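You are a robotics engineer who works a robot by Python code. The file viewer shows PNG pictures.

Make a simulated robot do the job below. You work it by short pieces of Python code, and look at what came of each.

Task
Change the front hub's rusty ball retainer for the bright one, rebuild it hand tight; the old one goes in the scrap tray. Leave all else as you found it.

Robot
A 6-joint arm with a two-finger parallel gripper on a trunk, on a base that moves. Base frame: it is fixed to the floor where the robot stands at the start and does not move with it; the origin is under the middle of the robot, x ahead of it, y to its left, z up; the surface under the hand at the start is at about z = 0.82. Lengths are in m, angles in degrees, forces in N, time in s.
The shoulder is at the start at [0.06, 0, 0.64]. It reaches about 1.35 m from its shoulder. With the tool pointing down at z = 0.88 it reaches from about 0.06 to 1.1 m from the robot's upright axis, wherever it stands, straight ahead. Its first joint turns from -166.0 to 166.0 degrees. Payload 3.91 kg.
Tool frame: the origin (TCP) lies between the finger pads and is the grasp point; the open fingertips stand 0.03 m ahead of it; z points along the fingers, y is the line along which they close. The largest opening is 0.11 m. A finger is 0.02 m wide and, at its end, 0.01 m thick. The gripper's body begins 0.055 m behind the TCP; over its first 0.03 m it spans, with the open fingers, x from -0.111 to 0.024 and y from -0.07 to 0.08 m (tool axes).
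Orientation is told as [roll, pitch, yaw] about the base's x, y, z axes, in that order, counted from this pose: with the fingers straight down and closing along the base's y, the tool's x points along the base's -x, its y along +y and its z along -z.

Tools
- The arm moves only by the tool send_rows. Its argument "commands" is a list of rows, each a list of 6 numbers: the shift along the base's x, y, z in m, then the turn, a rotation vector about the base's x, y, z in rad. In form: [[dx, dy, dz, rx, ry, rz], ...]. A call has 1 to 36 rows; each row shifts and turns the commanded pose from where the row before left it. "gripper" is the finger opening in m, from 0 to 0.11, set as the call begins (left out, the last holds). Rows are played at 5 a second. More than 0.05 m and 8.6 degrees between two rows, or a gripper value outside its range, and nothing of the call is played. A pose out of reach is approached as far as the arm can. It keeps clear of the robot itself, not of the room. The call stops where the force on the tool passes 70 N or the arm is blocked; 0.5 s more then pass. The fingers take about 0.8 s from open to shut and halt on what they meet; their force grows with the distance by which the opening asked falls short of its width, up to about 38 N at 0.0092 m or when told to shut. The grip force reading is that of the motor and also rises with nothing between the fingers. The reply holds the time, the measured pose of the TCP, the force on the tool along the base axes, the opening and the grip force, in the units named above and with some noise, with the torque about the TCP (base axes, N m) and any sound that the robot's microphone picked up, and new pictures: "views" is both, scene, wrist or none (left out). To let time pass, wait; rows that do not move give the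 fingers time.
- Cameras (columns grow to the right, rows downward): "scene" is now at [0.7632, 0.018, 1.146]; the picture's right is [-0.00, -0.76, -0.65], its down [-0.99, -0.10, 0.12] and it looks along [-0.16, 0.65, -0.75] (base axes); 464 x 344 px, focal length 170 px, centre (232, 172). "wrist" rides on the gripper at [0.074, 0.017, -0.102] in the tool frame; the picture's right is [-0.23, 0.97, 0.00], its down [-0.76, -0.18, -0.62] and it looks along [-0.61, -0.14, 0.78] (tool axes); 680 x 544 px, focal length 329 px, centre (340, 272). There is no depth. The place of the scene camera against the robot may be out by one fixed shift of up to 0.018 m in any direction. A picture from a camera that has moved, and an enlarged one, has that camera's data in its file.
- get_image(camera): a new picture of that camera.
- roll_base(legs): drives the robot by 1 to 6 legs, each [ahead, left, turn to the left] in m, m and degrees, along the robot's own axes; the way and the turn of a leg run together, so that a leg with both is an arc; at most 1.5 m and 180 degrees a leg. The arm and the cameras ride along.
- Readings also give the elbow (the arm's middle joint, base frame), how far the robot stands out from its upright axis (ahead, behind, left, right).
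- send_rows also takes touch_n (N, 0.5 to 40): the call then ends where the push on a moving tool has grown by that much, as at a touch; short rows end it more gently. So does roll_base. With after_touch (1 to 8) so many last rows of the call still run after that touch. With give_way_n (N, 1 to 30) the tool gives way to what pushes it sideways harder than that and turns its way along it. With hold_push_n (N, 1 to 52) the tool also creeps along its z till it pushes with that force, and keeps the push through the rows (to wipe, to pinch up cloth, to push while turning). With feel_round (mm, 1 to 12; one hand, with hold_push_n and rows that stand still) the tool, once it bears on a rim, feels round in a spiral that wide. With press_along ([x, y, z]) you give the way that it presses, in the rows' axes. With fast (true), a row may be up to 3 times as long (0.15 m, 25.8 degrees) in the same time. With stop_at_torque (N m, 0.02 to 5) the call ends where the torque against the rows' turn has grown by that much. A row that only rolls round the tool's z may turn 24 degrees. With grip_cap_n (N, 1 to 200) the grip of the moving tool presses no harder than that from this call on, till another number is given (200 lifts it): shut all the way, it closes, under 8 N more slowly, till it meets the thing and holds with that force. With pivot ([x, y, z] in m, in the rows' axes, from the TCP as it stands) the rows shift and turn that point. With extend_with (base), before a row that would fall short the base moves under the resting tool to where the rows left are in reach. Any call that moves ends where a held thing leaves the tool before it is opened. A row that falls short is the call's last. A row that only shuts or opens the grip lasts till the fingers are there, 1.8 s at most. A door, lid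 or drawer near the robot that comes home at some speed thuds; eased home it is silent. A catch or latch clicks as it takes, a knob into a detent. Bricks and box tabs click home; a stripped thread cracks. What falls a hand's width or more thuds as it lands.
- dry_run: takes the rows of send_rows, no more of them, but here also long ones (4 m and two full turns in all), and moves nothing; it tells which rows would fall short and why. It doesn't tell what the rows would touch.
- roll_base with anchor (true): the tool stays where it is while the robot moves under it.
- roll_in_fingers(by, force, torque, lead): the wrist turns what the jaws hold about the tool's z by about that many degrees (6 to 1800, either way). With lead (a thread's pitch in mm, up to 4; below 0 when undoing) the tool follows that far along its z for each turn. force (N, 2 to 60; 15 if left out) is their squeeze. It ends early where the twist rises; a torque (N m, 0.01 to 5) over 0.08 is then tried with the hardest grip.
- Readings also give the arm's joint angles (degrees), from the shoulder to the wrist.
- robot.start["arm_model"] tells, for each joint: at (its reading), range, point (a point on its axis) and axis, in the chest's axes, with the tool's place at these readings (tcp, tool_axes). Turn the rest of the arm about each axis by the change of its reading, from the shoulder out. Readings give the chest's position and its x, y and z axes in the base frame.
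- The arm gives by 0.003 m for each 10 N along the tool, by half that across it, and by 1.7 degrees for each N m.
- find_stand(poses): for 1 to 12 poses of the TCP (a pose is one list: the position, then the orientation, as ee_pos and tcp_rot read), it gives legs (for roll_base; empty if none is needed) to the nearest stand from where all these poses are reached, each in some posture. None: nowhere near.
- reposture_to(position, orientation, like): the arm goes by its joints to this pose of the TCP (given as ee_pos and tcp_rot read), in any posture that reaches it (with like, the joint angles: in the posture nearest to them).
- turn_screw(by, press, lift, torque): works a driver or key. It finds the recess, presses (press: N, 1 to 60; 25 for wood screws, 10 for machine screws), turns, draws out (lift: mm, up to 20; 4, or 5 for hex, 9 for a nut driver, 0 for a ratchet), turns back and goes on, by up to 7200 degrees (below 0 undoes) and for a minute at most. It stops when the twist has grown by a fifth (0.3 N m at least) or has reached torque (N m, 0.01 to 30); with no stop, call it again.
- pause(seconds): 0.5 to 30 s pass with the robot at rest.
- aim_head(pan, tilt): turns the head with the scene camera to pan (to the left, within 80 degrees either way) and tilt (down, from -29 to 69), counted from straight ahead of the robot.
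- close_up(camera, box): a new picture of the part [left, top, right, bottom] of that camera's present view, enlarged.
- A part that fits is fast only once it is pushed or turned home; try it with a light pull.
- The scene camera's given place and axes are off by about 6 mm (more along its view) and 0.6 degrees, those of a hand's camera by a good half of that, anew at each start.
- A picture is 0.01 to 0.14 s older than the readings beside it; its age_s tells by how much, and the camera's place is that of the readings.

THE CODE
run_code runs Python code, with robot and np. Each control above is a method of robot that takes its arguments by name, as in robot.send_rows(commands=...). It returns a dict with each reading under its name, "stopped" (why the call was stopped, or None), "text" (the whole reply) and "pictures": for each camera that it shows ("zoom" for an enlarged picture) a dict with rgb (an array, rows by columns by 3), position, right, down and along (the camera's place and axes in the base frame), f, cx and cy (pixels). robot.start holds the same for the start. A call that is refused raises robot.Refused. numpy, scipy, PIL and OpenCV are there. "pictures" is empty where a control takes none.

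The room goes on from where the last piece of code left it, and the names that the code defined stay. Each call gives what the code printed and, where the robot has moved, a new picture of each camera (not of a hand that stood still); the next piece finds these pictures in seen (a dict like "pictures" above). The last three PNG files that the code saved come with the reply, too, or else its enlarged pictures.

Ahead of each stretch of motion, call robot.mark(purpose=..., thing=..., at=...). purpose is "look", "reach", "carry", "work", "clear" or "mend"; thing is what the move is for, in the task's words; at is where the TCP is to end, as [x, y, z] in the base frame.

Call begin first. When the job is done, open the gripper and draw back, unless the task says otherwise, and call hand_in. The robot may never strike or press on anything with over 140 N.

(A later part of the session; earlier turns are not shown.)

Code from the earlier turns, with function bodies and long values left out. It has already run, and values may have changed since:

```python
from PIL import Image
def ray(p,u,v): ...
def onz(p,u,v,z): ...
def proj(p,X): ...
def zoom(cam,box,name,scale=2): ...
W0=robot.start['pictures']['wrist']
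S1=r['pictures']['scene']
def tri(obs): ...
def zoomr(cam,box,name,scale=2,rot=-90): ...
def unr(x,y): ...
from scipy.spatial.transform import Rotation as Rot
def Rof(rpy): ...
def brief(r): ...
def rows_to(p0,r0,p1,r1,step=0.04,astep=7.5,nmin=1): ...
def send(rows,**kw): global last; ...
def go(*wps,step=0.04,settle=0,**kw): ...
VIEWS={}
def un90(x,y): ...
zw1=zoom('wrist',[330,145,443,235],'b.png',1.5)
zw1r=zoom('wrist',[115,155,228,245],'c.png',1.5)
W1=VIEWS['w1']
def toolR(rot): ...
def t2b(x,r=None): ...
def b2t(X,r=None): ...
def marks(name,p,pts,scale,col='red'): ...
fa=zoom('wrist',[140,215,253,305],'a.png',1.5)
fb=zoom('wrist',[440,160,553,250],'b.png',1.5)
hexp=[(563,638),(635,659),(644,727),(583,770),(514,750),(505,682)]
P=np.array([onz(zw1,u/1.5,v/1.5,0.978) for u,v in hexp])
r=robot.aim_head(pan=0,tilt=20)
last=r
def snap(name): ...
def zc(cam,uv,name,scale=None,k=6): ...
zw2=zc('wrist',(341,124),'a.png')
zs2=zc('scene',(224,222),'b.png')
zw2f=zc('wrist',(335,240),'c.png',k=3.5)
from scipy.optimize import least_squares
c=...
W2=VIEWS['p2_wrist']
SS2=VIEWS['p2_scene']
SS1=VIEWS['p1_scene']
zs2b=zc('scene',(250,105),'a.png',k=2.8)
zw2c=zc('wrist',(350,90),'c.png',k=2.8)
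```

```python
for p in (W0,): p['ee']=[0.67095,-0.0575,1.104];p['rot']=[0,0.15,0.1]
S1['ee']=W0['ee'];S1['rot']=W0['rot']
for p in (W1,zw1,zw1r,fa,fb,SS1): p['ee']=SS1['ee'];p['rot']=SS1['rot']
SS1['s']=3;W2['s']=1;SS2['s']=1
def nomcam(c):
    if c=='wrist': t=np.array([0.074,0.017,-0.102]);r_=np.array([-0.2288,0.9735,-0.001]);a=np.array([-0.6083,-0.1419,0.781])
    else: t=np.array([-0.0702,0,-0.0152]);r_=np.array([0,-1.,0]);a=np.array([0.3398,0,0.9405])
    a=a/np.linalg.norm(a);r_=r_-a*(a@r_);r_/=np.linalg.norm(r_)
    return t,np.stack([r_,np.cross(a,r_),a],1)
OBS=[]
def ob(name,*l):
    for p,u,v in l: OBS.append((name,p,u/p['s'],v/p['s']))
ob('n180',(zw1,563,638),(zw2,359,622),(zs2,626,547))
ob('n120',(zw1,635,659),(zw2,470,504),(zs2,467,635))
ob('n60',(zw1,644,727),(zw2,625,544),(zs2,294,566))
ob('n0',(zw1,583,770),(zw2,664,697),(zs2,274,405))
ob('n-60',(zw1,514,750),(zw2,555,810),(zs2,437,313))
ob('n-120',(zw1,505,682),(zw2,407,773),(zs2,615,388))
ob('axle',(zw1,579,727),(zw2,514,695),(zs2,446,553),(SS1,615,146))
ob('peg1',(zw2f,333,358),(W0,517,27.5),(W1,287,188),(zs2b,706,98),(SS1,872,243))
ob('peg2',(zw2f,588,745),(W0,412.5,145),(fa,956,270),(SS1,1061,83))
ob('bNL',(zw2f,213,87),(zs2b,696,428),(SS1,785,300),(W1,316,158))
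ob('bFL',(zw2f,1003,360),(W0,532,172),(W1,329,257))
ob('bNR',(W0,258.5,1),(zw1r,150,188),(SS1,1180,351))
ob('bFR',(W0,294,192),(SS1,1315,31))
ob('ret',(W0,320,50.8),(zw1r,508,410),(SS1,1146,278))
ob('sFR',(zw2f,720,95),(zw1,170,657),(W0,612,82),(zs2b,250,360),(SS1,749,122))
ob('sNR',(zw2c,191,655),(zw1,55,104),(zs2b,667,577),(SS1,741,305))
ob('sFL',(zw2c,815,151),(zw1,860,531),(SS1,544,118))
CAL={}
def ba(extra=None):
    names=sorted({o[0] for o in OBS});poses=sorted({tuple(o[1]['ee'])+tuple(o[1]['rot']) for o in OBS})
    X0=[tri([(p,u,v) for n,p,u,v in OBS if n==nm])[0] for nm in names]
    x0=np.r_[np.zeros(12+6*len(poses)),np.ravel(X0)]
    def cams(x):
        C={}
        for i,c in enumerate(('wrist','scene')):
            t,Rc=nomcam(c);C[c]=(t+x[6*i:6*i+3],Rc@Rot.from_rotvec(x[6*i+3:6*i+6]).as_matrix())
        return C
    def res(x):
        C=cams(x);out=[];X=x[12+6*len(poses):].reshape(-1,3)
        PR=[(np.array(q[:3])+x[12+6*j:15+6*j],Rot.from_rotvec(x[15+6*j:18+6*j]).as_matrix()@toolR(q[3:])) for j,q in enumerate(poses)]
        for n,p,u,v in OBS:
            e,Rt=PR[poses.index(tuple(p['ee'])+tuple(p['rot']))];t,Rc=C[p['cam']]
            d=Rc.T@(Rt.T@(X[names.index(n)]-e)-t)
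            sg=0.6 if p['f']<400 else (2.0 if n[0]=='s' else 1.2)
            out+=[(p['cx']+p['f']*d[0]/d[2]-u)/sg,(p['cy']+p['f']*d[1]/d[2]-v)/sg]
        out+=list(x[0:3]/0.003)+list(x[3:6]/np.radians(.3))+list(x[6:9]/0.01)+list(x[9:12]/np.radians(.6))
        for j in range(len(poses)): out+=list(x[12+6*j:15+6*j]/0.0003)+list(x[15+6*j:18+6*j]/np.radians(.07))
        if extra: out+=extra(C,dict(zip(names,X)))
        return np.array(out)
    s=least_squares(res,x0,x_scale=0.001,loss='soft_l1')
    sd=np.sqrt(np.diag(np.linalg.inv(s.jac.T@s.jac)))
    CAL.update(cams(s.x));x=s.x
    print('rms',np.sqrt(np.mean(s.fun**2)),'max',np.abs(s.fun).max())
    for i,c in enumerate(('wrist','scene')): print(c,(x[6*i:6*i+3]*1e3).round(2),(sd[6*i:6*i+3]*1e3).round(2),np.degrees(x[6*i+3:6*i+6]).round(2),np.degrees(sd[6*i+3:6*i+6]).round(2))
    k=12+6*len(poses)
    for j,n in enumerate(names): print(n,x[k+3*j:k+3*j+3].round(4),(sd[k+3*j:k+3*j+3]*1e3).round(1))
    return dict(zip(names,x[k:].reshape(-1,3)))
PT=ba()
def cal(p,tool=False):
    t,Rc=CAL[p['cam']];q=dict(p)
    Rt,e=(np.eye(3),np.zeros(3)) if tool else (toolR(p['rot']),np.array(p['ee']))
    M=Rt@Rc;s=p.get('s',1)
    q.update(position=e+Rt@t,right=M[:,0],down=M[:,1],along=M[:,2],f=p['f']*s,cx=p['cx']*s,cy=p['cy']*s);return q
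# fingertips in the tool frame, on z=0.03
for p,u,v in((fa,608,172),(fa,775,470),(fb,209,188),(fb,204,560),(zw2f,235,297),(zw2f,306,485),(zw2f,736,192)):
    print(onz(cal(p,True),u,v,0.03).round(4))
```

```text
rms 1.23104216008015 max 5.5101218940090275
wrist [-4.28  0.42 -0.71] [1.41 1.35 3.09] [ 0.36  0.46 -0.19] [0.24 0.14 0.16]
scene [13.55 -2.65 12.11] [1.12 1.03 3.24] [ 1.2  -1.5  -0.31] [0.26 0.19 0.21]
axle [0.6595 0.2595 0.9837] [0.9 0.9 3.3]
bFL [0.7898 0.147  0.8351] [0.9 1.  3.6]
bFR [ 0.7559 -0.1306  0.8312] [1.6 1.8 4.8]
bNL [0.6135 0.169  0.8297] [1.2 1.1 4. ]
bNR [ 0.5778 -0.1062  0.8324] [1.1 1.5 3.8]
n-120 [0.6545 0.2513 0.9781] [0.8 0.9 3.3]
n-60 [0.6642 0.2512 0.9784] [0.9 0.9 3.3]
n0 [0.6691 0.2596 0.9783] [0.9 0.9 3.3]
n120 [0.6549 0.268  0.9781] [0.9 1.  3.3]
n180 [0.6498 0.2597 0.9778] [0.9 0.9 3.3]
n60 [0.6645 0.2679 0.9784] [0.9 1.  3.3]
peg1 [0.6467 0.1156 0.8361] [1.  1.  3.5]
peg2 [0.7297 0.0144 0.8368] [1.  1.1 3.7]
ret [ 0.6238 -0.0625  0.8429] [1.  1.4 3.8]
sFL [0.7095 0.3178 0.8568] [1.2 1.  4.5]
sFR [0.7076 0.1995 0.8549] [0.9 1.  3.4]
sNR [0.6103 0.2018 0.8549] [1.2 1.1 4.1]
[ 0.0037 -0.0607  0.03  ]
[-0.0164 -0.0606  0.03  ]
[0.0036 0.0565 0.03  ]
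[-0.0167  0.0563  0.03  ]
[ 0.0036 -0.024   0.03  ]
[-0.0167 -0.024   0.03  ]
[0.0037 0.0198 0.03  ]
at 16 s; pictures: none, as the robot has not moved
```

```python
FT=[(fa,608,172,1,-1,.1102),(fa,775,470,-1,-1,.1102),(fb,209,188,1,1,.1102),(fb,204,560,-1,1,.1102),(zw2f,235,297,1,-1,.0399),(zw2f,306,485,-1,-1,.0399),(zw2f,736,192,1,1,.0399)]
def ba(fing=True,sp=0.0003,sr=0.07,sk=1e-6,sf=1e-6,show=False,pr=True):
    names=sorted({o[0] for o in OBS});poses=sorted({tuple(o[1]['ee'])+tuple(o[1]['rot']) for o in OBS})
    X0=[tri([(p,u,v) for n,p,u,v in OBS if n==nm])[0] for nm in names]
    N=18;x0=np.r_[np.zeros(N+6*len(poses)),np.ravel(X0)]
    def cams(x):
        C={}
        for i,c in enumerate(('wrist','scene')):
            t,Rc=nomcam(c);C[c]=(t+x[6*i:6*i+3],Rc@Rot.from_rotvec(x[6*i+3:6*i+6]).as_matrix())
        return C
    def pj(x,p,d):
        i=12 if p['cam']=='wrist' else 14
        q=d[:2]/d[2];q=q*(1+x[i]+x[i+1]*(q@q));return np.array([p['cx'],p['cy']])+p['f']*q
    def res(x):
        C=cams(x);out=[];X=x[N+6*len(poses):].reshape(-1,3)
        PR=[(np.array(q[:3])+x[N+6*j:N+3+6*j],Rot.from_rotvec(x[N+3+6*j:N+6+6*j]).as_matrix()@toolR(q[3:])) for j,q in enumerate(poses)]
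        for n,p,u,v in OBS:
            e,Rt=PR[poses.index(tuple(p['ee'])+tuple(p['rot']))];t,Rc=C[p['cam']]
            d=Rc.T@(Rt.T@(X[names.index(n)]-e)-t)
            sg=0.6 if p['f']<400 else (2.0 if n[0]=='s' else 1.2)
            out+=list((pj(x,p,d)-[u,v])/sg)
        for p,u,v,sx,sy,g in FT:
            t,Rc=C['wrist'];d=Rc.T@(np.array([sx*(0.01+x[16]),sy*(g/2+x[17]),0.03])-t)
            out+=list((pj(x,p,d)-np.array([u,v])/p['s'])/(2 if fing else 1e4))
        out+=list(x[0:3]/0.003)+list(x[3:6]/np.radians(.3))+list(x[6:9]/0.01)+list(x[9:12]/np.radians(.6))+list(x[12:16]/np.array([sf,sk,sf,sk]))+list(x[16:18]/0.001)
        for j in range(len(poses)): out+=list(x[N+6*j:N+3+6*j]/sp)+list(x[N+3+6*j:N+6+6*j]/np.radians(sr))
        return np.array(out)
    s=least_squares(res,x0,x_scale=0.001,loss='soft_l1')
    sd=np.sqrt(np.diag(np.linalg.inv(s.jac.T@s.jac)))
    CAL.update(cams(s.x));x=s.x
    print('cost',round(s.cost,1),'rms',np.sqrt(np.mean(s.fun**2)).round(2),'max',np.abs(s.fun).max().round(1),'intr',x[12:18].round(4))
    for i,c in enumerate(('wrist','scene')): print(c,(x[6*i:6*i+3]*1e3).round(2),(sd[6*i:6*i+3]*1e3).round(2),np.degrees(x[6*i+3:6*i+6]).round(2),np.degrees(sd[6*i+3:6*i+6]).round(2))
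    k=N+6*len(poses)
    if show:
        for j,q in enumerate(poses): print(q,(x[N+6*j:N+3+6*j]*1e3).round(2),np.degrees(x[N+3+6*j:N+6+6*j]).round(2))
        for i,o in enumerate(OBS):
            if np.abs(s.fun[2*i:2*i+2]).max()>2: print('  ',o[0],o[1]['cam'],o[1]['f'],o[1]['ee'],s.fun[2*i:2*i+2].round(1))
    for j,n in enumerate(names):
        if pr or n in('axle','ret','bNL'): print(n,x[k+3*j:k+3*j+3].round(4),(sd[k+3*j:k+3*j+3]*1e3).round(1))
    return dict(zip(names,x[k:].reshape(-1,3)))
ba(show=True,pr=False);print()
ba(sk=0.05,sf=0.02,show=True,pr=False);print()
PT=ba(sp=0.001,sr=0.3,show=True,pr=False)
```

```text
cost 61.5 rms 1.26 max 7.0 intr [-0.      0.     -0.     -0.     -0.0003  0.0008]
wrist [-0.66  1.93  5.77] [0.52 0.37 0.63] [ 0.05  0.43 -0.2 ] [0.13 0.13 0.08]
scene [14.54 -1.68 19.51] [1.08 0.32 0.99] [ 1.32 -1.39 -0.18] [0.23 0.16 0.16]
(0.5291, 0.2221, 1.21, 0.0, 0.2, 0.1) [-0.04  0.41  0.06] [ 0.04  0.04 -0.02]
(0.6591, 0.2483, 1.0601, -0.2, -0.3, -64.4) [-0.13 -0.27  0.02] [-0.01 -0.01  0.04]
(0.67095, -0.0575, 1.104, 0, 0.15, 0.1) [ 0.18 -0.04 -0.08] [-0.02 -0.04 -0.03]
   axle scene 170.4 [0.5291, 0.2221, 1.21] [-5.7 -5.6]
   peg1 scene 479.1 [0.6591, 0.2483, 1.0601] [3.7 7. ]
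   bNL wrist 1153.9 [0.6591, 0.2483, 1.0601] [2.2 0. ]
   bNL scene 479.1 [0.6591, 0.2483, 1.0601] [2.9 0.9]
   bNL wrist 329.2 [0.5291, 0.2221, 1.21] [-2.8 -0.9]
   bFL wrist 329.2 [0.67095, -0.0575, 1.104] [-0.2 -2.2]
   sFR scene 479.1 [0.6591, 0.2483, 1.0601] [3.8 2.9]
   sFR scene 170.4 [0.5291, 0.2221, 1.21] [-2.4 -0.8]
   sNR wrist 923.1 [0.6591, 0.2483, 1.0601] [ 2.1 -0. ]
   sNR scene 170.4 [0.5291, 0.2221, 1.21] [-1.9 -2. ]
axle [0.6594 0.2612 0.9749] [0.4 0.5 0.9]
bNL [0.613  0.1694 0.8208] [1.  1.  2.3]
ret [ 0.6226 -0.0617  0.8368] [0.8 0.9 1.7]

cost 53.5 rms 1.15 max 5.7 intr [-0.0043  0.019  -0.023   0.0002 -0.0003  0.001 ]
wrist [-0.62  2.04  5.3 ] [0.55 0.38 0.94] [ 0.12  0.41 -0.25] [0.15 0.13 0.08]
scene [14.22 -2.02 23.2 ] [1.17 0.42 1.83] [ 0.79 -1.62 -0.28] [0.31 0.21 0.17]
(0.5291, 0.2221, 1.21, 0.0, 0.2, 0.1) [ 0.01  0.19 -0.03] [ 0.04  0.02 -0.01]
(0.6591, 0.2483, 1.0601, -0.2, -0.3, -64.4) [-0.06 -0.09  0.13] [-0.01 -0.01  0.03]
(0.67095, -0.0575, 1.104, 0, 0.15, 0.1) [ 0.05 -0.07 -0.09] [-0.03 -0.01 -0.01]
   axle scene 170.4 [0.5291, 0.2221, 1.21] [-5.  -5.7]
   peg1 wrist 1153.9 [0.6591, 0.2483, 1.0601] [3.8 0.4]
   peg1 scene 479.1 [0.6591, 0.2483, 1.0601] [3.2 5. ]
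   bNL wrist 1153.9 [0.6591, 0.2483, 1.0601] [2.6 0. ]
   bNL scene 479.1 [0.6591, 0.2483, 1.0601] [3.4 0.9]
   bNL wrist 329.2 [0.5291, 0.2221, 1.21] [-2.  -0.8]
   sFR scene 479.1 [0.6591, 0.2483, 1.0601] [4.3 1.4]
   sNR wrist 923.1 [0.6591, 0.2483, 1.0601] [2.4 0.1]
axle [0.6595 0.2612 0.9739] [0.4 0.5 1.2]
bNL [0.6127 0.1696 0.8201] [1.  1.1 2.6]
ret [ 0.6227 -0.0619  0.8368] [0.8 0.9 1.9]

cost 54.1 rms 1.13 max 5.4 intr [-0.      0.     -0.     -0.     -0.0003  0.0009]
wrist [-0.94  2.39  5.21] [0.73 0.67 0.74] [ 0.22  0.26 -0.27] [0.27 0.24 0.09]
scene [15.47 -1.54 18.5 ] [1.47 0.37 1.32] [ 1.29 -1.32 -0.13] [0.33 0.21 0.24]
(0.5291, 0.2221, 1.21, 0.0, 0.2, 0.1) [0.53 1.71 0.59] [ 0.04  0.08 -0.07]
(0.6591, 0.2483, 1.0601, -0.2, -0.3, -64.4) [-1.69 -0.64 -0.04] [ 0.13 -0.47  0.34]
(0.67095, -0.0575, 1.104, 0, 0.15, 0.1) [ 0.43 -0.34 -0.53] [-0.22 -0.08 -0.23]
   axle scene 170.4 [0.5291, 0.2221, 1.21] [-5.  -4.6]
   peg1 scene 479.1 [0.6591, 0.2483, 1.0601] [3.5 5.4]
   peg2 scene 170.4 [0.5291, 0.2221, 1.21] [-2.4  0.6]
   bNL scene 479.1 [0.6591, 0.2483, 1.0601] [3.5 0.6]
   bNL wrist 329.2 [0.5291, 0.2221, 1.21] [-2.3 -0.5]
   sFR scene 479.1 [0.6591, 0.2483, 1.0601] [4.3 0.7]
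   sNR scene 170.4 [0.5291, 0.2221, 1.21] [-1.6 -2.1]
axle [0.6582 0.2617 0.9762] [1.8 1.2 2. ]
bNL [0.6125 0.1698 0.8201] [2.1 1.7 3.3]
ret [ 0.622  -0.0633  0.8349] [1.9 2.1 3.2]
at 16 s; pictures: none, as the robot has not moved
```

```python
ALL=list(OBS)
OBS=[o for o in ALL if o[1]['cam']=='wrist']
OBS=[o for o in OBS if sum(q[0]==o[0] for q in OBS)>1]
PT=ba(show=True)
OBS=[o for o in ALL if o[1] is not SS1]
OBS=[o for o in OBS if sum(q[0]==o[0] for q in OBS)>1]
PT=ba(show=True,pr=False)
robot.mark(purpose='reach',thing='front hub locknut',at=[0.6594,0.2607,0.994])
go(([0.6594,0.2607,1.02],[0,0,-60.5],0.02),([0.6594,0.2607,0.994],[0,0,-60.5],0.012),gripper=0.032,settle=2)
snap('p3')
zw3=zc('wrist',(335,228),'a.png',k=4.5)
zs3=zc('scene',(232,290),'b.png',k=2.5)
```

```text
cost 10.4 rms 0.47 max 1.9 intr [-0.      0.      0.      0.     -0.0003  0.001 ]
wrist [-0.45  1.9   5.33] [0.48 0.35 0.58] [ 0.08  0.46 -0.19] [0.13 0.12 0.08]
scene [-0. -0. -0.] [10. 10. 10.] [-0. -0.  0.] [0.6 0.6 0.6]
(0.5291, 0.2221, 1.21, 0.0, 0.2, 0.1) [-0.14  0.13 -0.02] [0.03 0.05 0.01]
(0.6591, 0.2483, 1.0601, -0.2, -0.3, -64.4) [ 0.02 -0.15  0.06] [-0.02 -0.    0.01]
(0.67095, -0.0575, 1.104, 0, 0.15, 0.1) [ 0.11  0.01 -0.03] [ 0.   -0.02 -0.03]
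axle [0.6597 0.2611 0.974 ] [0.4 0.4 1. ]
bFL [0.7898 0.1486 0.829 ] [0.7 0.8 1.5]
bNL [0.6127 0.1717 0.8256] [0.7 1.  2.3]
bNR [ 0.5761 -0.1049  0.8273] [0.8 1.  1.7]
n-120 [0.6546 0.2528 0.9682] [0.4 0.5 1. ]
n-60 [0.6644 0.2527 0.9688] [0.4 0.4 1. ]
n0 [0.6694 0.2613 0.9687] [0.4 0.4 1. ]
n120 [0.655  0.2698 0.9679] [0.4 0.4 1. ]
n180 [0.6498 0.2613 0.9678] [0.4 0.4 1. ]
n60 [0.6647 0.2698 0.9688] [0.4 0.4 1. ]
peg1 [0.6454 0.1171 0.8299] [0.6 0.7 1.2]
peg2 [0.7283 0.0155 0.8313] [0.7 0.8 1.5]
ret [ 0.6221 -0.0614  0.8378] [0.8 0.9 1.6]
sFL [0.7102 0.32   0.8466] [1.  0.7 2.8]
sFR [0.7066 0.2012 0.8484] [0.8 0.7 1.3]
sNR [0.6087 0.2033 0.8486] [0.7 0.7 1.9]
cost 15.3 rms 0.53 max 2.2 intr [-0.      0.      0.      0.     -0.0003  0.001 ]
wrist [-0.45  1.92  5.34] [0.48 0.34 0.57] [ 0.07  0.45 -0.2 ] [0.12 0.11 0.07]
scene [12.4   0.31 21.88] [1.11 0.65 0.92] [ 0.01 -0.17  0.16] [0.31 0.3  0.24]
(0.5291, 0.2221, 1.21, 0.0, 0.2, 0.1) [-0.13  0.14 -0.03] [0.03 0.05 0.  ]
(0.6591, 0.2483, 1.0601, -0.2, -0.3, -64.4) [ 0.01 -0.14  0.07] [-0.02 -0.    0.01]
(0.67095, -0.0575, 1.104, 0, 0.15, 0.1) [ 0.12  0.   -0.04] [-0.   -0.02 -0.03]
axle [0.6597 0.2611 0.974 ] [0.4 0.4 0.9]
bNL [0.6126 0.1719 0.8261] [0.7 0.8 1.7]
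ret [ 0.6221 -0.0614  0.8378] [0.8 0.9 1.6]
t 17.8 pos [0.661, 0.2608, 0.9944] rot [-0.1, -0.1, -60.4] F [0.0, 0.1, -0.3] M [0.01, -0.02, -0.01] gap 0.032 gf 0.1 stopped None
   > mean force: [0.17, 0.29, 0.11]
   > joints allow a turn about the tool's z of: [80.0, -250.0]
at 18 s; pictures: scene, wrist, a.png, b.png
```

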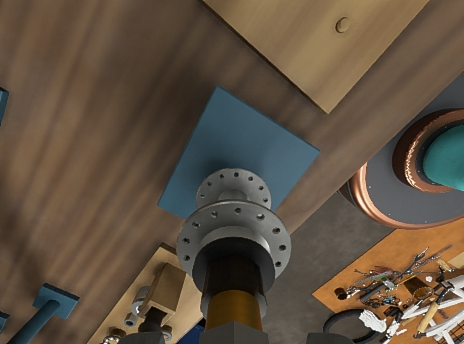

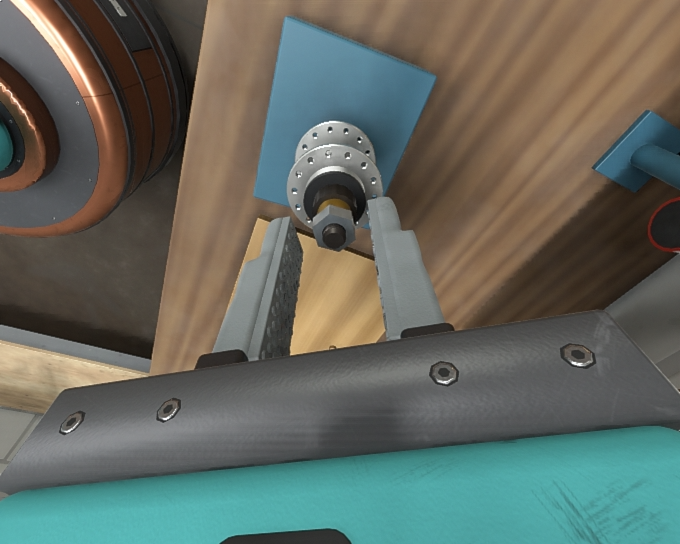

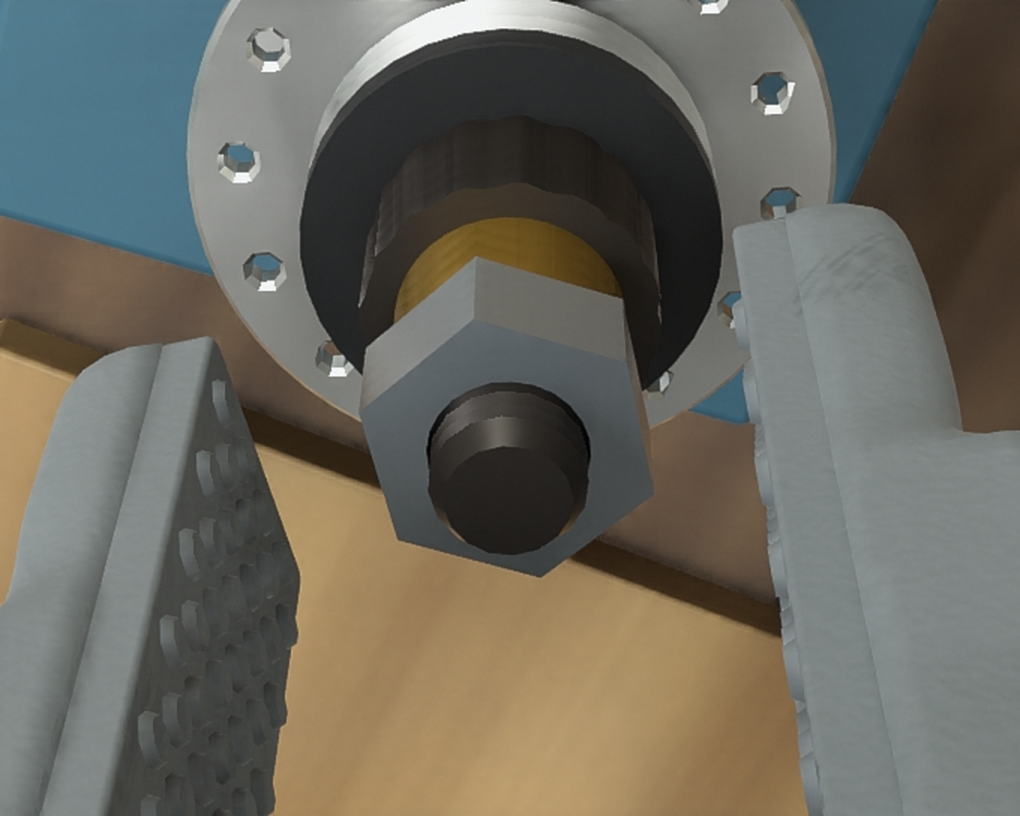

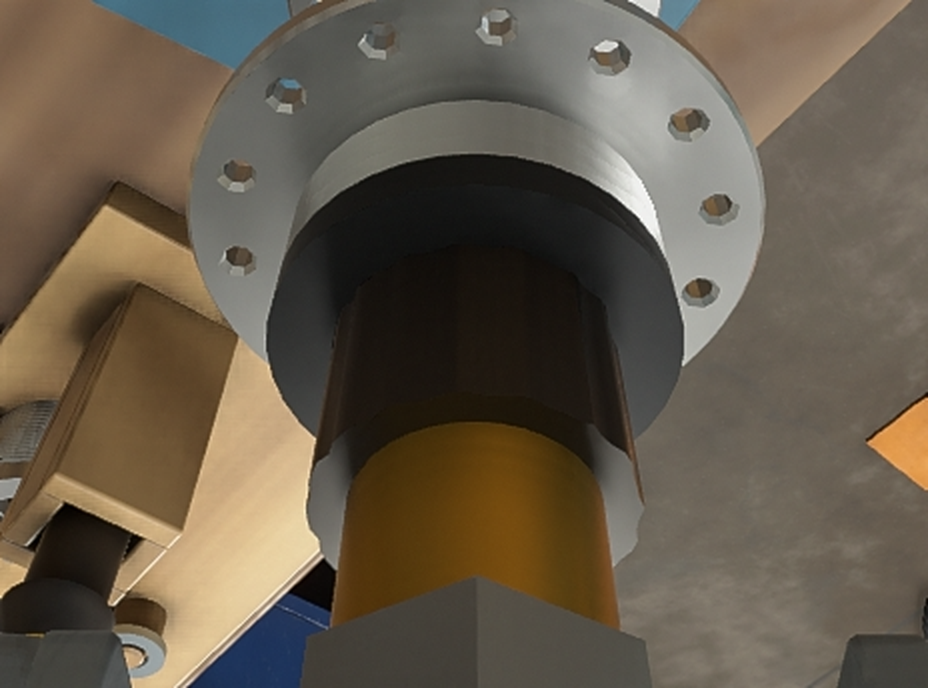

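```python
ob('n120',(zw3,475,320));ob('n60',(zw3,626,360));ob('n0',(zw3,654,491));ob('n-60',(zw3,541,577));ob('n-120',(zw3,398,540));ob('n180',(zw3,360,411));ob('axle',(zw3,508,500))
ob('nb120',(zw3,477,257),(zw2,469,465));ob('nb60',(zw3,622,297),(zw2,622,504))
ob('nb-60',(zs3,477,576),(zs2,445,221));ob('nb-120',(zs3,643,639),(zs2,612,294));ob('nb0',(zs3,307,636),(zs2,294,309))
FT+=[(zw3,212,337,1,-1,.032),(zw3,300,576,-1,-1,.032),(zw3,733,228,1,1,.032)]
PT=ba(show=True)
robot.mark(purpose='look',thing='front hub locknut',at=[0.661,0.2608,0.9944])
last=robot.aim_head(pan=0,tilt=28);brief(last)
import time;time.sleep(0.5)
snap('p3b')
zs3b=zc('scene',(232,230),'b.png',k=1.6,scale=2.5)
print(b2t(zs3b['position']),toolR(last['tcp_rot']).T@zs3b['along'])
```

```text
cost 22.6 rms 0.59 max 3.8 intr [-0.      0.      0.     -0.     -0.0003  0.0009]
wrist [-0.18  1.89  5.56] [0.4  0.32 0.43] [-0.07  0.48 -0.16] [0.13 0.11 0.07]
scene [12.55  0.5  21.32] [1.01 0.38 0.8 ] [ 0.06 -0.11  0.12] [0.27 0.17 0.21]
(0.5291, 0.2221, 1.21, 0.0, 0.2, 0.1) [-0.09  0.08 -0.  ] [ 0.    0.03 -0.01]
(0.6591, 0.2483, 1.0601, -0.2, -0.3, -64.4) [ 0.43 -0.4   0.2 ] [-0.02 -0.02  0.01]
(0.661, 0.2608, 0.9944, -0.1, -0.1, -60.4) [-1.15  0.12 -0.2 ] [0.01 0.01 0.  ]
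(0.67095, -0.0575, 1.104, 0, 0.15, 0.1) [0.15 0.05 0.  ] [ 0.02 -0.03 -0.04]
   sFR wrist 329.2 [0.67095, -0.0575, 1.104] [0.1 2.1]
axle [0.6602 0.2609 0.9746] [0.6 0.4 0.7]
bFL [0.7902 0.1482 0.8303] [0.8 0.8 1.3]
bNL [0.6134 0.1716 0.8274] [0.8 0.8 1.6]
bNR [ 0.5769 -0.1046  0.8283] [0.8 1.  1.6]
n-120 [0.6551 0.2526 0.9692] [0.6 0.4 0.7]
n-60 [0.6649 0.2524 0.9693] [0.6 0.4 0.7]
n0 [0.67   0.2609 0.9691] [0.6 0.4 0.8]
n120 [0.6554 0.2697 0.9692] [0.6 0.4 0.7]
n180 [0.6503 0.2612 0.969 ] [0.6 0.4 0.7]
n60 [0.6652 0.2695 0.9692] [0.6 0.4 0.8]
nb-120 [0.6552 0.2524 0.9616] [0.7 0.8 1.2]
nb-60 [0.665  0.252  0.9618] [0.7 0.8 1.2]
nb0 [0.67   0.2604 0.9616] [0.7 0.9 1.2]
nb120 [0.6554 0.2696 0.961 ] [0.6 0.5 1.1]
nb60 [0.6654 0.2693 0.9604] [0.6 0.5 1.1]
peg1 [0.6461 0.1169 0.8309] [0.7 0.7 1.1]
peg2 [0.7288 0.0156 0.8327] [0.8 0.8 1.3]
ret [ 0.6228 -0.0611  0.8389] [0.8 0.9 1.6]
sFL [0.7104 0.3194 0.8487] [1.1 0.6 2.6]
sFR [0.7074 0.2009 0.8494] [0.8 0.7 1.1]
sNR [0.6095 0.2031 0.8497] [0.8 0.7 1.4]
t 18.9 pos [0.6609, 0.2607, 0.9945] rot [-0.1, -0.1, -60.4] F [-0.8, 0.0, 0.8] M [-0.01, 0.0, 0.0] gap 0.032 gf 0.0 stopped None
[-0.05358006 -0.00112379 -0.01790458] [0.47079024 0.00151922 0.88227835]
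at 19 s; pictures: scene, wrist, b.png
```

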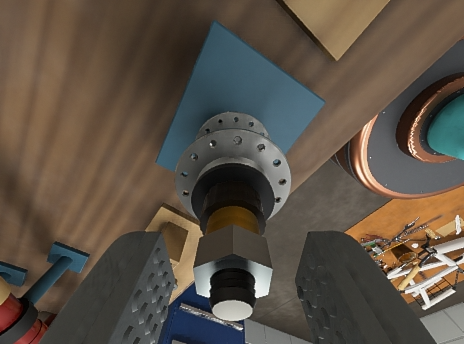

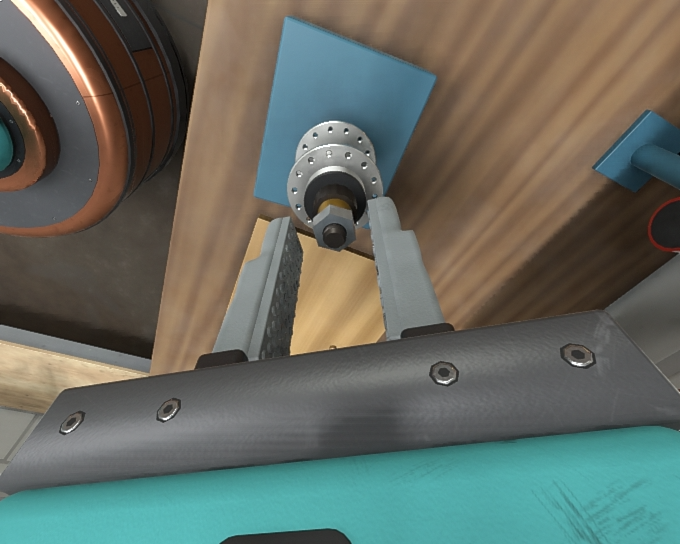

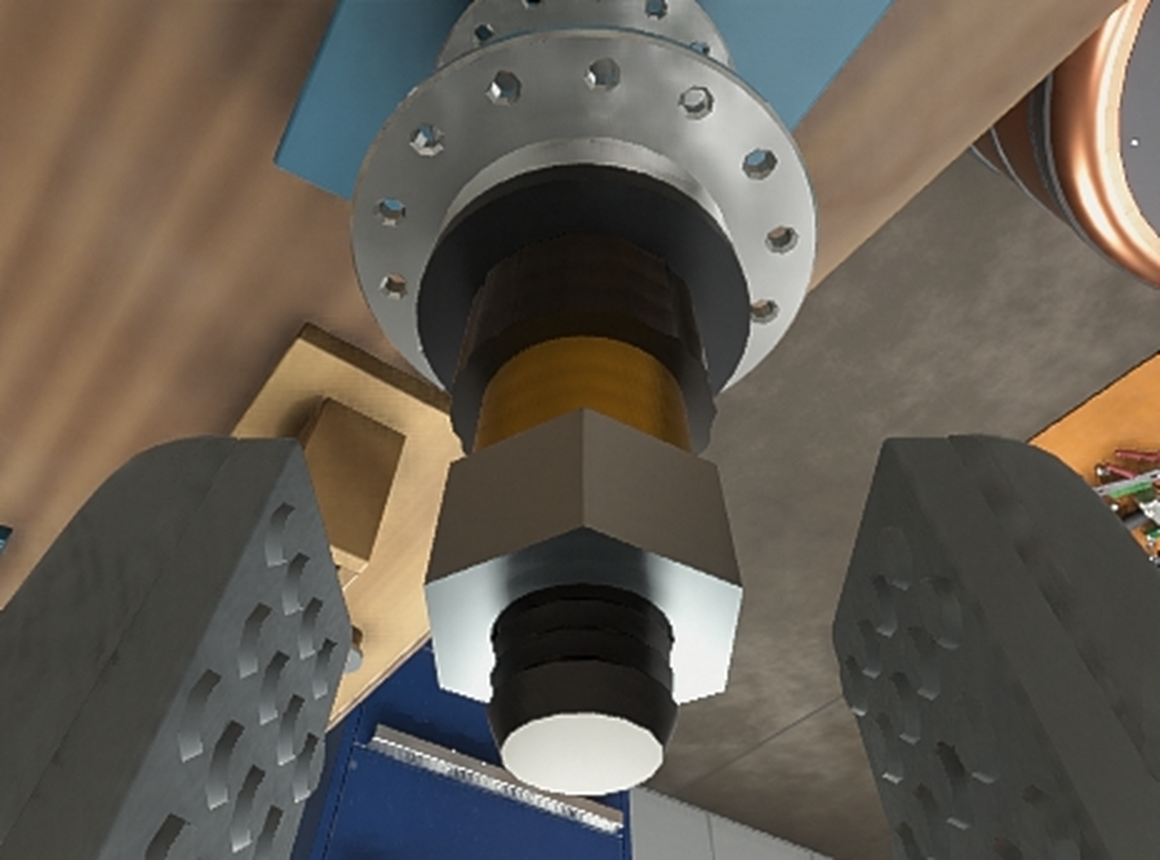

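```python
CAL20=CAL['scene']
_nom=nomcam
def nomcam(c):
    if c=='wrist': return _nom(c)
    t=np.array([-0.040,0,0.002]);r_=np.array([0,-1.,0]);a=np.array([0.4708,0,0.8823]);a/=np.linalg.norm(a)
    return t,np.stack([r_,np.cross(a,r_),a],1)
OBS=[o for o in OBS if o[1]['cam']=='wrist']
S3b=VIEWS['p3b_scene'];S3b['s']=1
for p in(zs3b,S3b): p['ee']=zw3['ee'];p['rot']=zw3['rot']
for n,u,v in(('n-60',584,525),('n-120',743,588),('n180',726,691),('n60',439,688),('n0',425,586),('axle',583,753),('sFL',274,161)): ob(n,(zs3b,u,v))
ob('sFR',(S3b,216,20));ob('sNR',(S3b,326,102));ob('bNL',(S3b,336,60.5))
FT+=[(zs3b,298,438,-1,1,.032),(zs3b,352,635,1,1,.032),(zs3b,887,437,-1,-1,.032),(zs3b,833,630,1,-1,.032)]
import inspect
def ba(sp=0.0005,sr=0.07,show=False,pr=True):
    names=sorted({o[0] for o in OBS});poses=sorted({tuple(o[1]['ee'])+tuple(o[1]['rot']) for o in OBS})
    X0=[tri([(p,u,v) for n,p,u,v in OBS if n==nm])[0] if nm not in PT else PT[nm] for nm in names]
    N=14;x0=np.r_[np.zeros(N+6*len(poses)),np.ravel(X0)]
    def cams(x):
        C={}
        for i,c in enumerate(('wrist','scene')):
            t,Rc=nomcam(c);C[c]=(t+x[6*i:6*i+3],Rc@Rot.from_rotvec(x[6*i+3:6*i+6]).as_matrix())
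        return C
    pj=lambda p,d: np.array([p['cx'],p['cy']])+p['f']*d[:2]/d[2]
    def res(x):
        C=cams(x);out=[];X=x[N+6*len(poses):].reshape(-1,3)
        PR=[(np.array(q[:3])+x[N+6*j:N+3+6*j],Rot.from_rotvec(x[N+3+6*j:N+6+6*j]).as_matrix()@toolR(q[3:])) for j,q in enumerate(poses)]
        for n,p,u,v in OBS:
            e,Rt=PR[poses.index(tuple(p['ee'])+tuple(p['rot']))];t,Rc=C[p['cam']]
            d=Rc.T@(Rt.T@(X[names.index(n)]-e)-t)
            sg=0.6 if p['f']<400 else (2.0 if n[0]=='s' else 1.2)
            out+=list((pj(p,d)-[u,v])/sg)
        for p,u,v,sx,sy,g in FT:
            t,Rc=C[p['cam']];d=Rc.T@(np.array([sx*(0.01+x[12]),sy*(g/2+x[13]),0.03])-t)
            out+=list((pj(p,d)-np.array([u,v])/p['s'])/(2 if p['cam']=='wrist' else 1))
        out+=list(x[0:3]/0.003)+list(x[3:6]/np.radians(.3))+list(x[6:9]/0.005)+list(x[9:12]/np.radians(.4))+list(x[12:14]/0.001)
        for j in range(len(poses)): out+=list(x[N+6*j:N+3+6*j]/sp)+list(x[N+3+6*j:N+6+6*j]/np.radians(sr))
        return np.array(out)
    s=least_squares(res,x0,x_scale=0.001,loss='soft_l1')
    sd=np.sqrt(np.diag(np.linalg.inv(s.jac.T@s.jac)))
    CAL.update(cams(s.x));x=s.x
    print('cost',round(s.cost,1),'rms',np.sqrt(np.mean(s.fun**2)).round(2),'max',np.abs(s.fun).max().round(1),'fing',x[12:14].round(4))
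    for i,c in enumerate(('wrist','scene')): print(c,(x[6*i:6*i+3]*1e3).round(2),(sd[6*i:6*i+3]*1e3).round(2),np.degrees(x[6*i+3:6*i+6]).round(2),np.degrees(sd[6*i+3:6*i+6]).round(2))
    k=N+6*len(poses)
    if show:
        for j,q in enumerate(poses): print(q,(x[N+6*j:N+3+6*j]*1e3).round(2),np.degrees(x[N+3+6*j:N+6+6*j]).round(2))
        for i,o in enumerate(OBS):
            if np.abs(s.fun[2*i:2*i+2]).max()>2: print('  ',o[0],o[1]['cam'],o[1]['f'],o[1]['ee'],s.fun[2*i:2*i+2].round(1))
    for j,n in enumerate(names):
        if pr or n in('axle','ret','bNL'): print(n,x[k+3*j:k+3*j+3].round(4),(sd[k+3*j:k+3*j+3]*1e3).round(1))
    return dict(zip(names,x[k:].reshape(-1,3)))
OBS=[o for o in OBS if sum(q[0]==o[0] for q in OBS)>1]
PT=ba(show=True)
def tt(*l): return tri([(cal(p,True),u,v) for p,u,v in l])
def tb(*l): return tri([(cal(p),u,v) for p,u,v in l])
print('axle tool',tt((zw3,508,500),(zs3b,583,753)),'base',tb((zw3,508,500),(zs3b,583,753)))
hx=[tt((zw3,*a),(zs3b,*b))[0] for a,b in(((626,360),(439,688)),((654,491),(425,586)),((398,540),(743,588)),((360,411),(726,691)))]
print(np.array(hx),np.mean(hx,0),t2b(np.mean(hx,0)))
# heights of front edges on the axis plane
AX=t2b(np.mean(hx,0))[:2]
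def circ(c,z,r,n=72): a=np.linspace(0,2*np.pi,n);return np.stack([c[0]+r*np.cos(a),c[1]+r*np.sin(a),z+0*a],1)
def fitc(l,c=None,z0=0.95,r0=0.01):
    def f(x):
        cc=c if c is not None else x[2:4]
        return [np.linalg.norm(onz(cal(p),u,v,x[0])[:2]-cc)-x[1] for p,u,v in l]
    s=least_squares(f,[z0,r0]+([] if c is not None else list(AX)),x_scale=0.001);return s.x.round(4),np.abs(s.fun).max().round(4)
print('flange top',fitc([(zs3b,585,35),(zs3b,353,215),(zs3b,815,220),(zw3,190,150),(zw3,830,170)],AX,0.93,0.025))
print('cap top',fitc([(zs3b,585,180),(zs3b,417,310),(zs3b,750,315),(zw3,515,45),(zw3,302,240),(zw3,722,240)],AX,0.94,0.015))
print('cone top',fitc([(zs3b,585,312),(zs3b,451,410),(zs3b,716,408),(zw3,515,184),(zw3,360,305),(zw3,660,320)],AX,0.95,0.011))
print('spacer foot',fitc([(zs3b,585,336),(zs3b,500,370),(zs3b,667,370),(zw3,510,217),(zw3,410,275),(zw3,610,275)],AX,0.95,0.008))
```

```text
cost 23.2 rms 0.59 max 2.9 fing [-0.0004  0.0009]
wrist [-0.48  1.85  5.41] [0.36 0.29 0.37] [ 0.05  0.48 -0.17] [0.13 0.1  0.08]
scene [ 0.1   0.14 -0.05] [0.28 0.19 0.19] [ 0.1  -0.6   0.23] [0.19 0.19 0.19]
(0.5291, 0.2221, 1.21, 0.0, 0.2, 0.1) [0.09 0.21 0.19] [ 0.    0.02 -0.02]
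(0.6591, 0.2483, 1.0601, -0.2, -0.3, -64.4) [ 0.14 -0.38  0.21] [-0.01 -0.02  0.02]
(0.661, 0.2608, 0.9944, -0.1, -0.1, -60.4) [-1.43 -0.01 -0.56] [ 0.01 -0.01  0.  ]
(0.67095, -0.0575, 1.104, 0, 0.15, 0.1) [ 0.29  0.12 -0.  ] [ 0.01 -0.02 -0.03]
   n180 wrist 1981.1 [0.5291, 0.2221, 1.21] [2.3 0.5]
axle [0.6598 0.2611 0.9749] [0.5 0.4 0.6]
bFL [0.79   0.1485 0.8298] [0.8 0.7 1.4]
bNL [0.6132 0.1716 0.8257] [0.7 0.8 1.8]
bNR [ 0.5765 -0.1046  0.828 ] [0.8 1.  1.7]
n-120 [0.6547 0.2528 0.9695] [0.5 0.4 0.6]
n-60 [0.6646 0.2526 0.9694] [0.5 0.4 0.6]
n0 [0.6696 0.2612 0.9694] [0.5 0.4 0.6]
n120 [0.6552 0.2697 0.9691] [0.5 0.4 0.7]
n180 [0.6499 0.2615 0.9695] [0.5 0.4 0.6]
n60 [0.6649 0.2697 0.9695] [0.5 0.4 0.6]
nb120 [0.6551 0.2699 0.9614] [0.5 0.5 0.9]
nb60 [0.665  0.2695 0.9608] [0.5 0.5 0.9]
peg1 [0.6457 0.1172 0.8306] [0.7 0.7 1.2]
peg2 [0.7286 0.0157 0.832 ] [0.8 0.8 1.4]
ret [ 0.6224 -0.061   0.8385] [0.8 0.9 1.7]
sFL [0.7105 0.3197 0.8471] [0.8 0.7 1.4]
sFR [0.7065 0.201  0.8493] [0.7 0.6 1.2]
sNR [0.6093 0.2032 0.8488] [0.7 0.6 1.2]
axle tool (array([0.0003, 0.0004, 0.019 ]), [0.0, 0.0]) base (array([0.6612, 0.2612, 0.9754]), [0.0, 0.0])
[[ 0.0052  0.0091  0.0243]
 [-0.0046  0.0089  0.0244]
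 [-0.0045 -0.0081  0.0244]
 [ 0.0054 -0.008   0.0243]] [0.000375 0.000475 0.02435 ] [0.66111182 0.26120274 0.97014859]
flange top (array([0.9311, 0.0246]), np.float64(0.0002))
cap top (array([0.942 , 0.0154]), np.float64(0.0002))
cone top (array([0.9532, 0.0104]), np.float64(0.0002))
spacer foot (array([0.9526, 0.0077]), np.float64(0.0001))
at 19 s; pictures: none, as the robot has not moved
```

```python
zt=zc('scene',(233,292),'a.png',k=6)
q=cal(zt,True)
col=zt['rgb'][:,225:245].astype(float).mean((1,2))
o=q['position']
zs=[]
for v in range(len(col)):
    _,d=ray(q,235*2,(v+.5)*2); zs.append(o[2]+d[2]*((0.0004-0.0047)-o[0])/d[0])
for v in range(20,230,5): print(v,round(zs[v]*1e3,2),round(col[v],1),end=' | ')
im=np.clip((zt['rgb']/255.)**0.5*255,0,255).astype(np.uint8);Image.fromarray(im).resize((928,688)).save('a.png')
```

```text
20 25.1 19.9 | 25 24.91 19.6 | 30 24.72 7.4 | 35 24.54 8.8 | 40 24.36 9.5 | 45 24.17 7.8 | 50 24.0 5.7 | 55 23.82 14.2 | 60 23.64 13.7 | 65 23.46 13.5 | 70 23.29 12.5 | 75 23.12 12.8 | 80 22.95 12.3 | 85 22.78 12.6 | 90 22.61 9.5 | 95 22.44 5.5 | 100 22.28 14.2 | 105 22.12 12.2 | 110 21.95 12.0 | 115 21.79 11.0 | 120 21.63 12.0 | 125 21.47 10.8 | 130 21.32 11.0 | 135 21.16 9.1 | 140 21.01 5.6 | 145 20.85 6.5 | 150 20.7 26.4 | 155 20.55 26.3 | 160 20.4 26.3 | 165 20.25 26.2 | 170 20.11 26.2 | 175 19.96 26.5 | 180 19.82 25.8 | 185 19.67 26.2 | 190 19.53 26.0 | 195 19.39 25.6 | 200 19.25 25.5 | 205 19.11 25.6 | 210 18.97 25.6 | 215 18.83 25.6 | 220 18.7 25.2 | 225 18.56 76.8 |
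at 19 s; pictures: a.png
```

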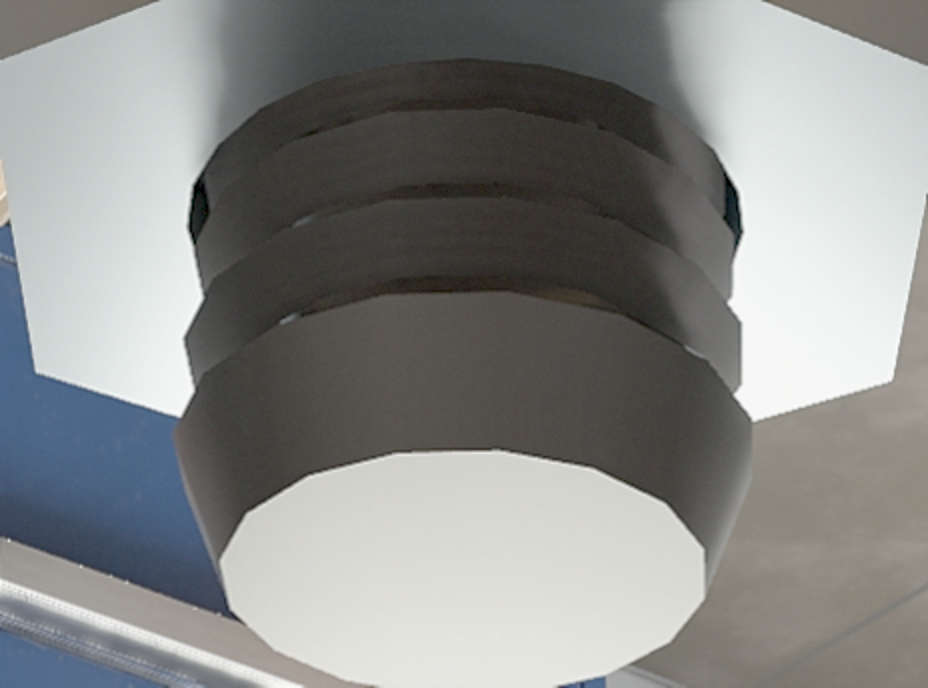

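```python
def tshift(v): return toolR(last['tcp_rot'])@np.array(v)
robot.mark(purpose='work',thing='front hub locknut',at=[0.661,0.2612,0.996])
send([list(tshift([0.0004,0.0005,0.0013]))+[0,0,0]],gripper=0.025)
last=robot.roll_in_fingers(by=-720,force=20,torque=0.7,lead=-1.5);brief(last)
zs=zc('scene',(232,230),'b.png',k=1.6,scale=2.5)
zw=zc('wrist',(335,228),'a.png',k=4.5)
```

```text
t 19.2 pos [0.6605, 0.2609, 0.9948] rot [-0.2, -0.1, -60.4] F [0.6, -0.6, 0.4] M [-0.01, 0.0, -0.02] gap 0.0247 gf 0.2 stopped None
   > joints allow a turn about the tool's z of: [80.0, -250.0]
t 50.8 pos [0.6597, 0.261, 0.9998] rot [0.1, 0.0, 120.2] F [0.1, -0.5, 0.2] M [0.0, -0.02, -0.02] gap 0.0263 gf 0.0 stopped None
   > mean force: [0.97, -0.5, -1.21]
   > fingers rolled: -720.0
   > strokes: 5
at 51 s; pictures: scene, wrist, b.png, a.png
```

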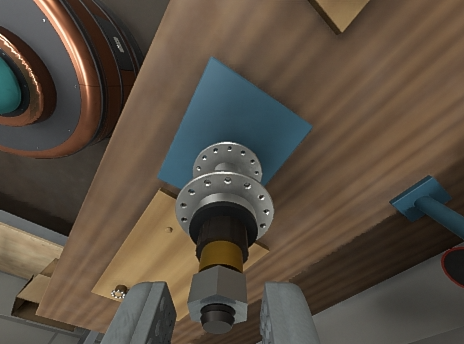

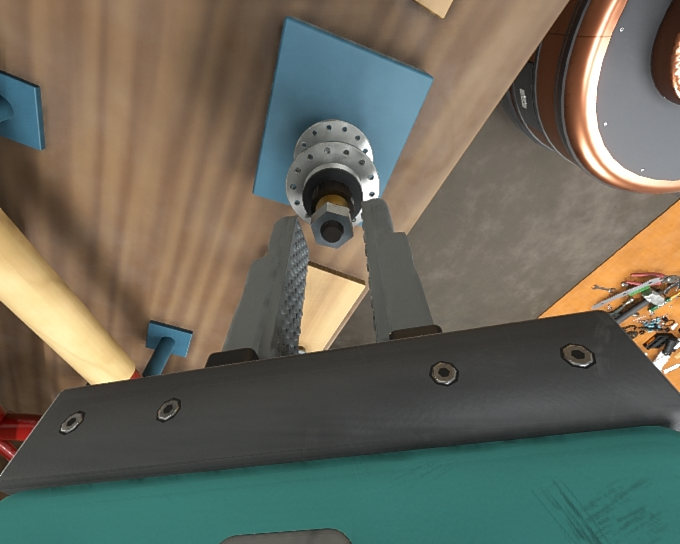

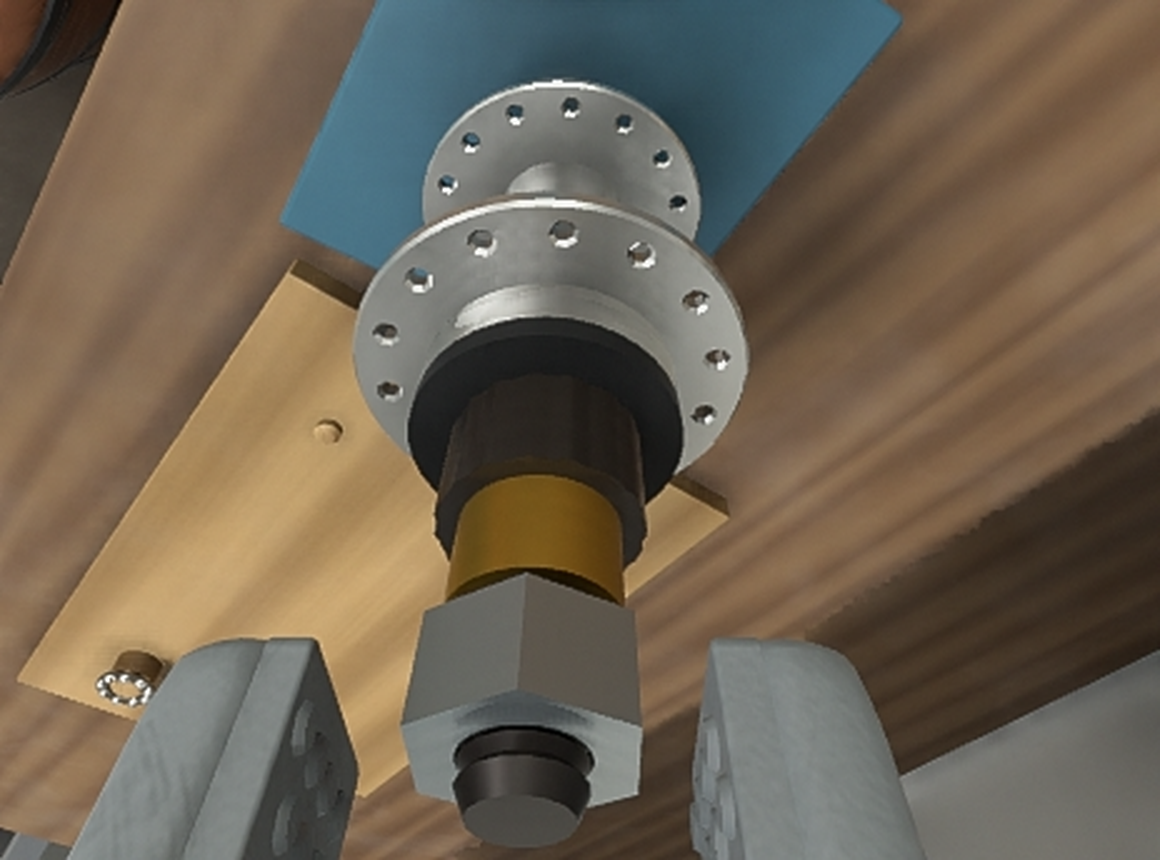

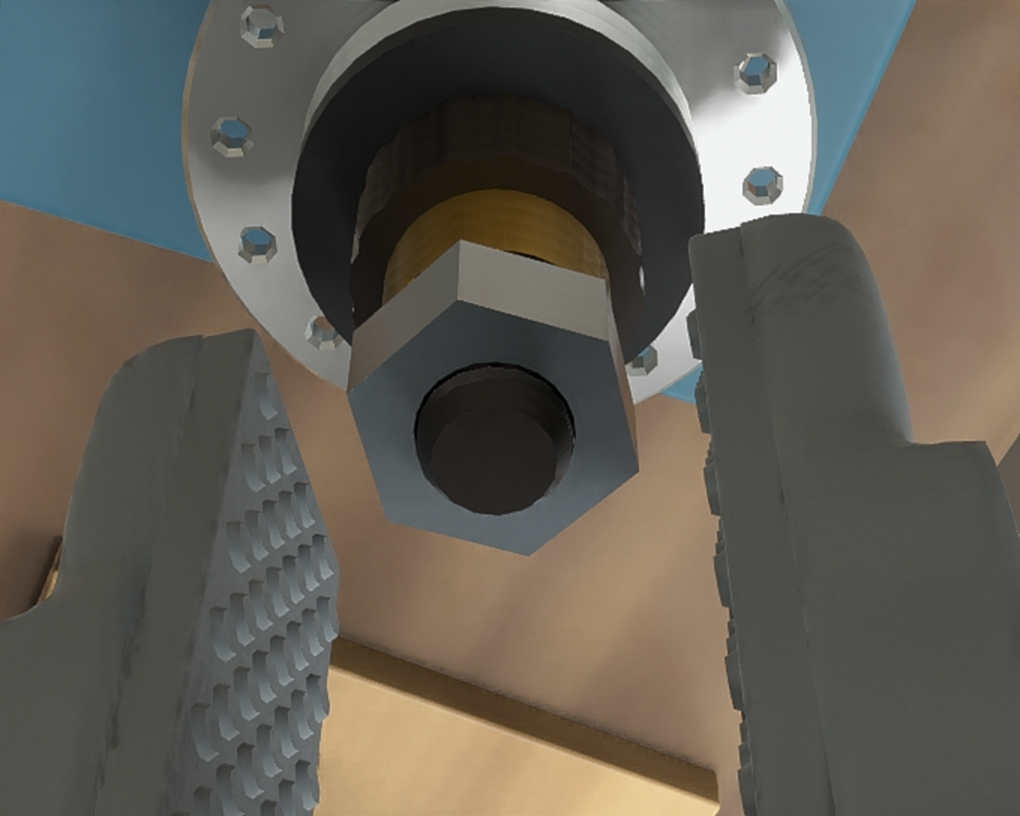

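```python
zs4,zw4=zs,zw
def hexfit(p,uv,R=0.00985):
    q=cal(p,True)
    def f(x):
        a=x[3]+np.radians(60)*np.arange(6)
        X=np.stack([x[0]+R*np.cos(a),x[1]+R*np.sin(a),x[2]+0*a],1)
        return (proj(q,X)-np.array(uv)).ravel()
    s=least_squares(f,[0,0,0.025,0],x_scale=[.001,.001,.001,.1]);return s.x[:3].round(5),np.degrees(s.x[3]).round(1),np.abs(s.fun).max().round(1)
print(hexfit(zw3,[(475,320),(626,360),(654,491),(541,577),(398,540),(360,411)]))
print(hexfit(zw4,[(458,298),(609,340),(639,470),(529,556),(386,519),(347,391)]))
# scene camera place in the tool frame from the fingertips
def campos(p,l,g):
    q=cal(p,True)
    def f(x):
        q['position']=x
        return np.ravel([proj(q,[sx*0.0096,sy*(g/2+0.0009),0.03])-[u,v] for u,v,sx,sy in l])
    s=least_squares(f,CAL['scene'][0],x_scale=.001);print(s.fun.round(1));return s.x
c3=campos(zs3b,[(298,438,-1,1),(352,635,1,1),(887,437,-1,-1),(833,630,1,-1)],0.032)
c4=campos(zs4,[(317,639,-1,1),(358,780,1,1),(711,640,-1,-1),(691,783,1,-1)],0.0263)
print(c3,c4,CAL['scene'][0])
Ra,Rb=toolR(zs3b['rot']),toolR(zs4['rot'])
SH=np.r_[np.linalg.lstsq((Rb.T-Ra.T)[:2,:2],(c4-c3)[:2],rcond=None)[0],0];print('shift',SH)
TS=CAL['scene'][0]-Ra.T@SH
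def cal(p,tool=False):
    t,Rc=CAL[p['cam']];q=dict(p)
    if p['cam']=='scene': t=TS+toolR(p['rot']).T@SH
    Rt,e=(np.eye(3),np.zeros(3)) if tool else (toolR(p['rot']),np.array(p['ee']))
    M=Rt@Rc;s=p.get('s',1)
    q.update(position=e+Rt@t,right=M[:,0],down=M[:,1],along=M[:,2],f=p['f']*s,cx=p['cx']*s,cy=p['cy']*s);return q
print('axle tool',tt((zw4,494,462),(zs4,521,821)),'base',tb((zw4,494,462),(zs4,521,821)))
hx=[tt((zw4,*a),(zs4,*b)) for a,b in(((609,340),(412,787)),((639,470),(402,722)),((529,556),(520,687)),((386,519),(642,727)),((347,391),(639,793)))]
print(hx)
```

```text
(array([0.00014, 0.00042, 0.02471]), np.float64(0.8), np.float64(1.8))
(array([ 0.00074, -0.00039,  0.02657]), np.float64(0.4), np.float64(1.0))
[-0.2 -0.8  0.8 -2.7  0.5  0.  -1.1  3.6]
[-2.9  4.3 -0.1 -4.5  1.2  4.5  2.2 -5.9]
[-0.03994141  0.00018546  0.0018767 ] [-0.05974528 -0.00538362  0.00229498] [-0.03990379  0.00014206  0.00195043]
shift [-0.00252211  0.00997217  0.        ]
axle tool (array([ 0.0004, -0.0006,  0.0235]), [0.0001, 0.0001]) base (array([0.6604, 0.2609, 0.9763]), [0.0001, 0.0001])
[(array([0.0053, 0.0082, 0.0272]), [0.0001, 0.0001]), (array([-0.0045,  0.0079,  0.0271]), [0.0001, 0.0001]), (array([-0.0095, -0.0006,  0.027 ]), [0.0001, 0.0001]), (array([-0.0044, -0.0091,  0.027 ]), [0.0, 0.0]), (array([ 0.0055, -0.0091,  0.027 ]), [0.0002, 0.0002])]
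at 51 s; pictures: none, as the robot has not moved
```

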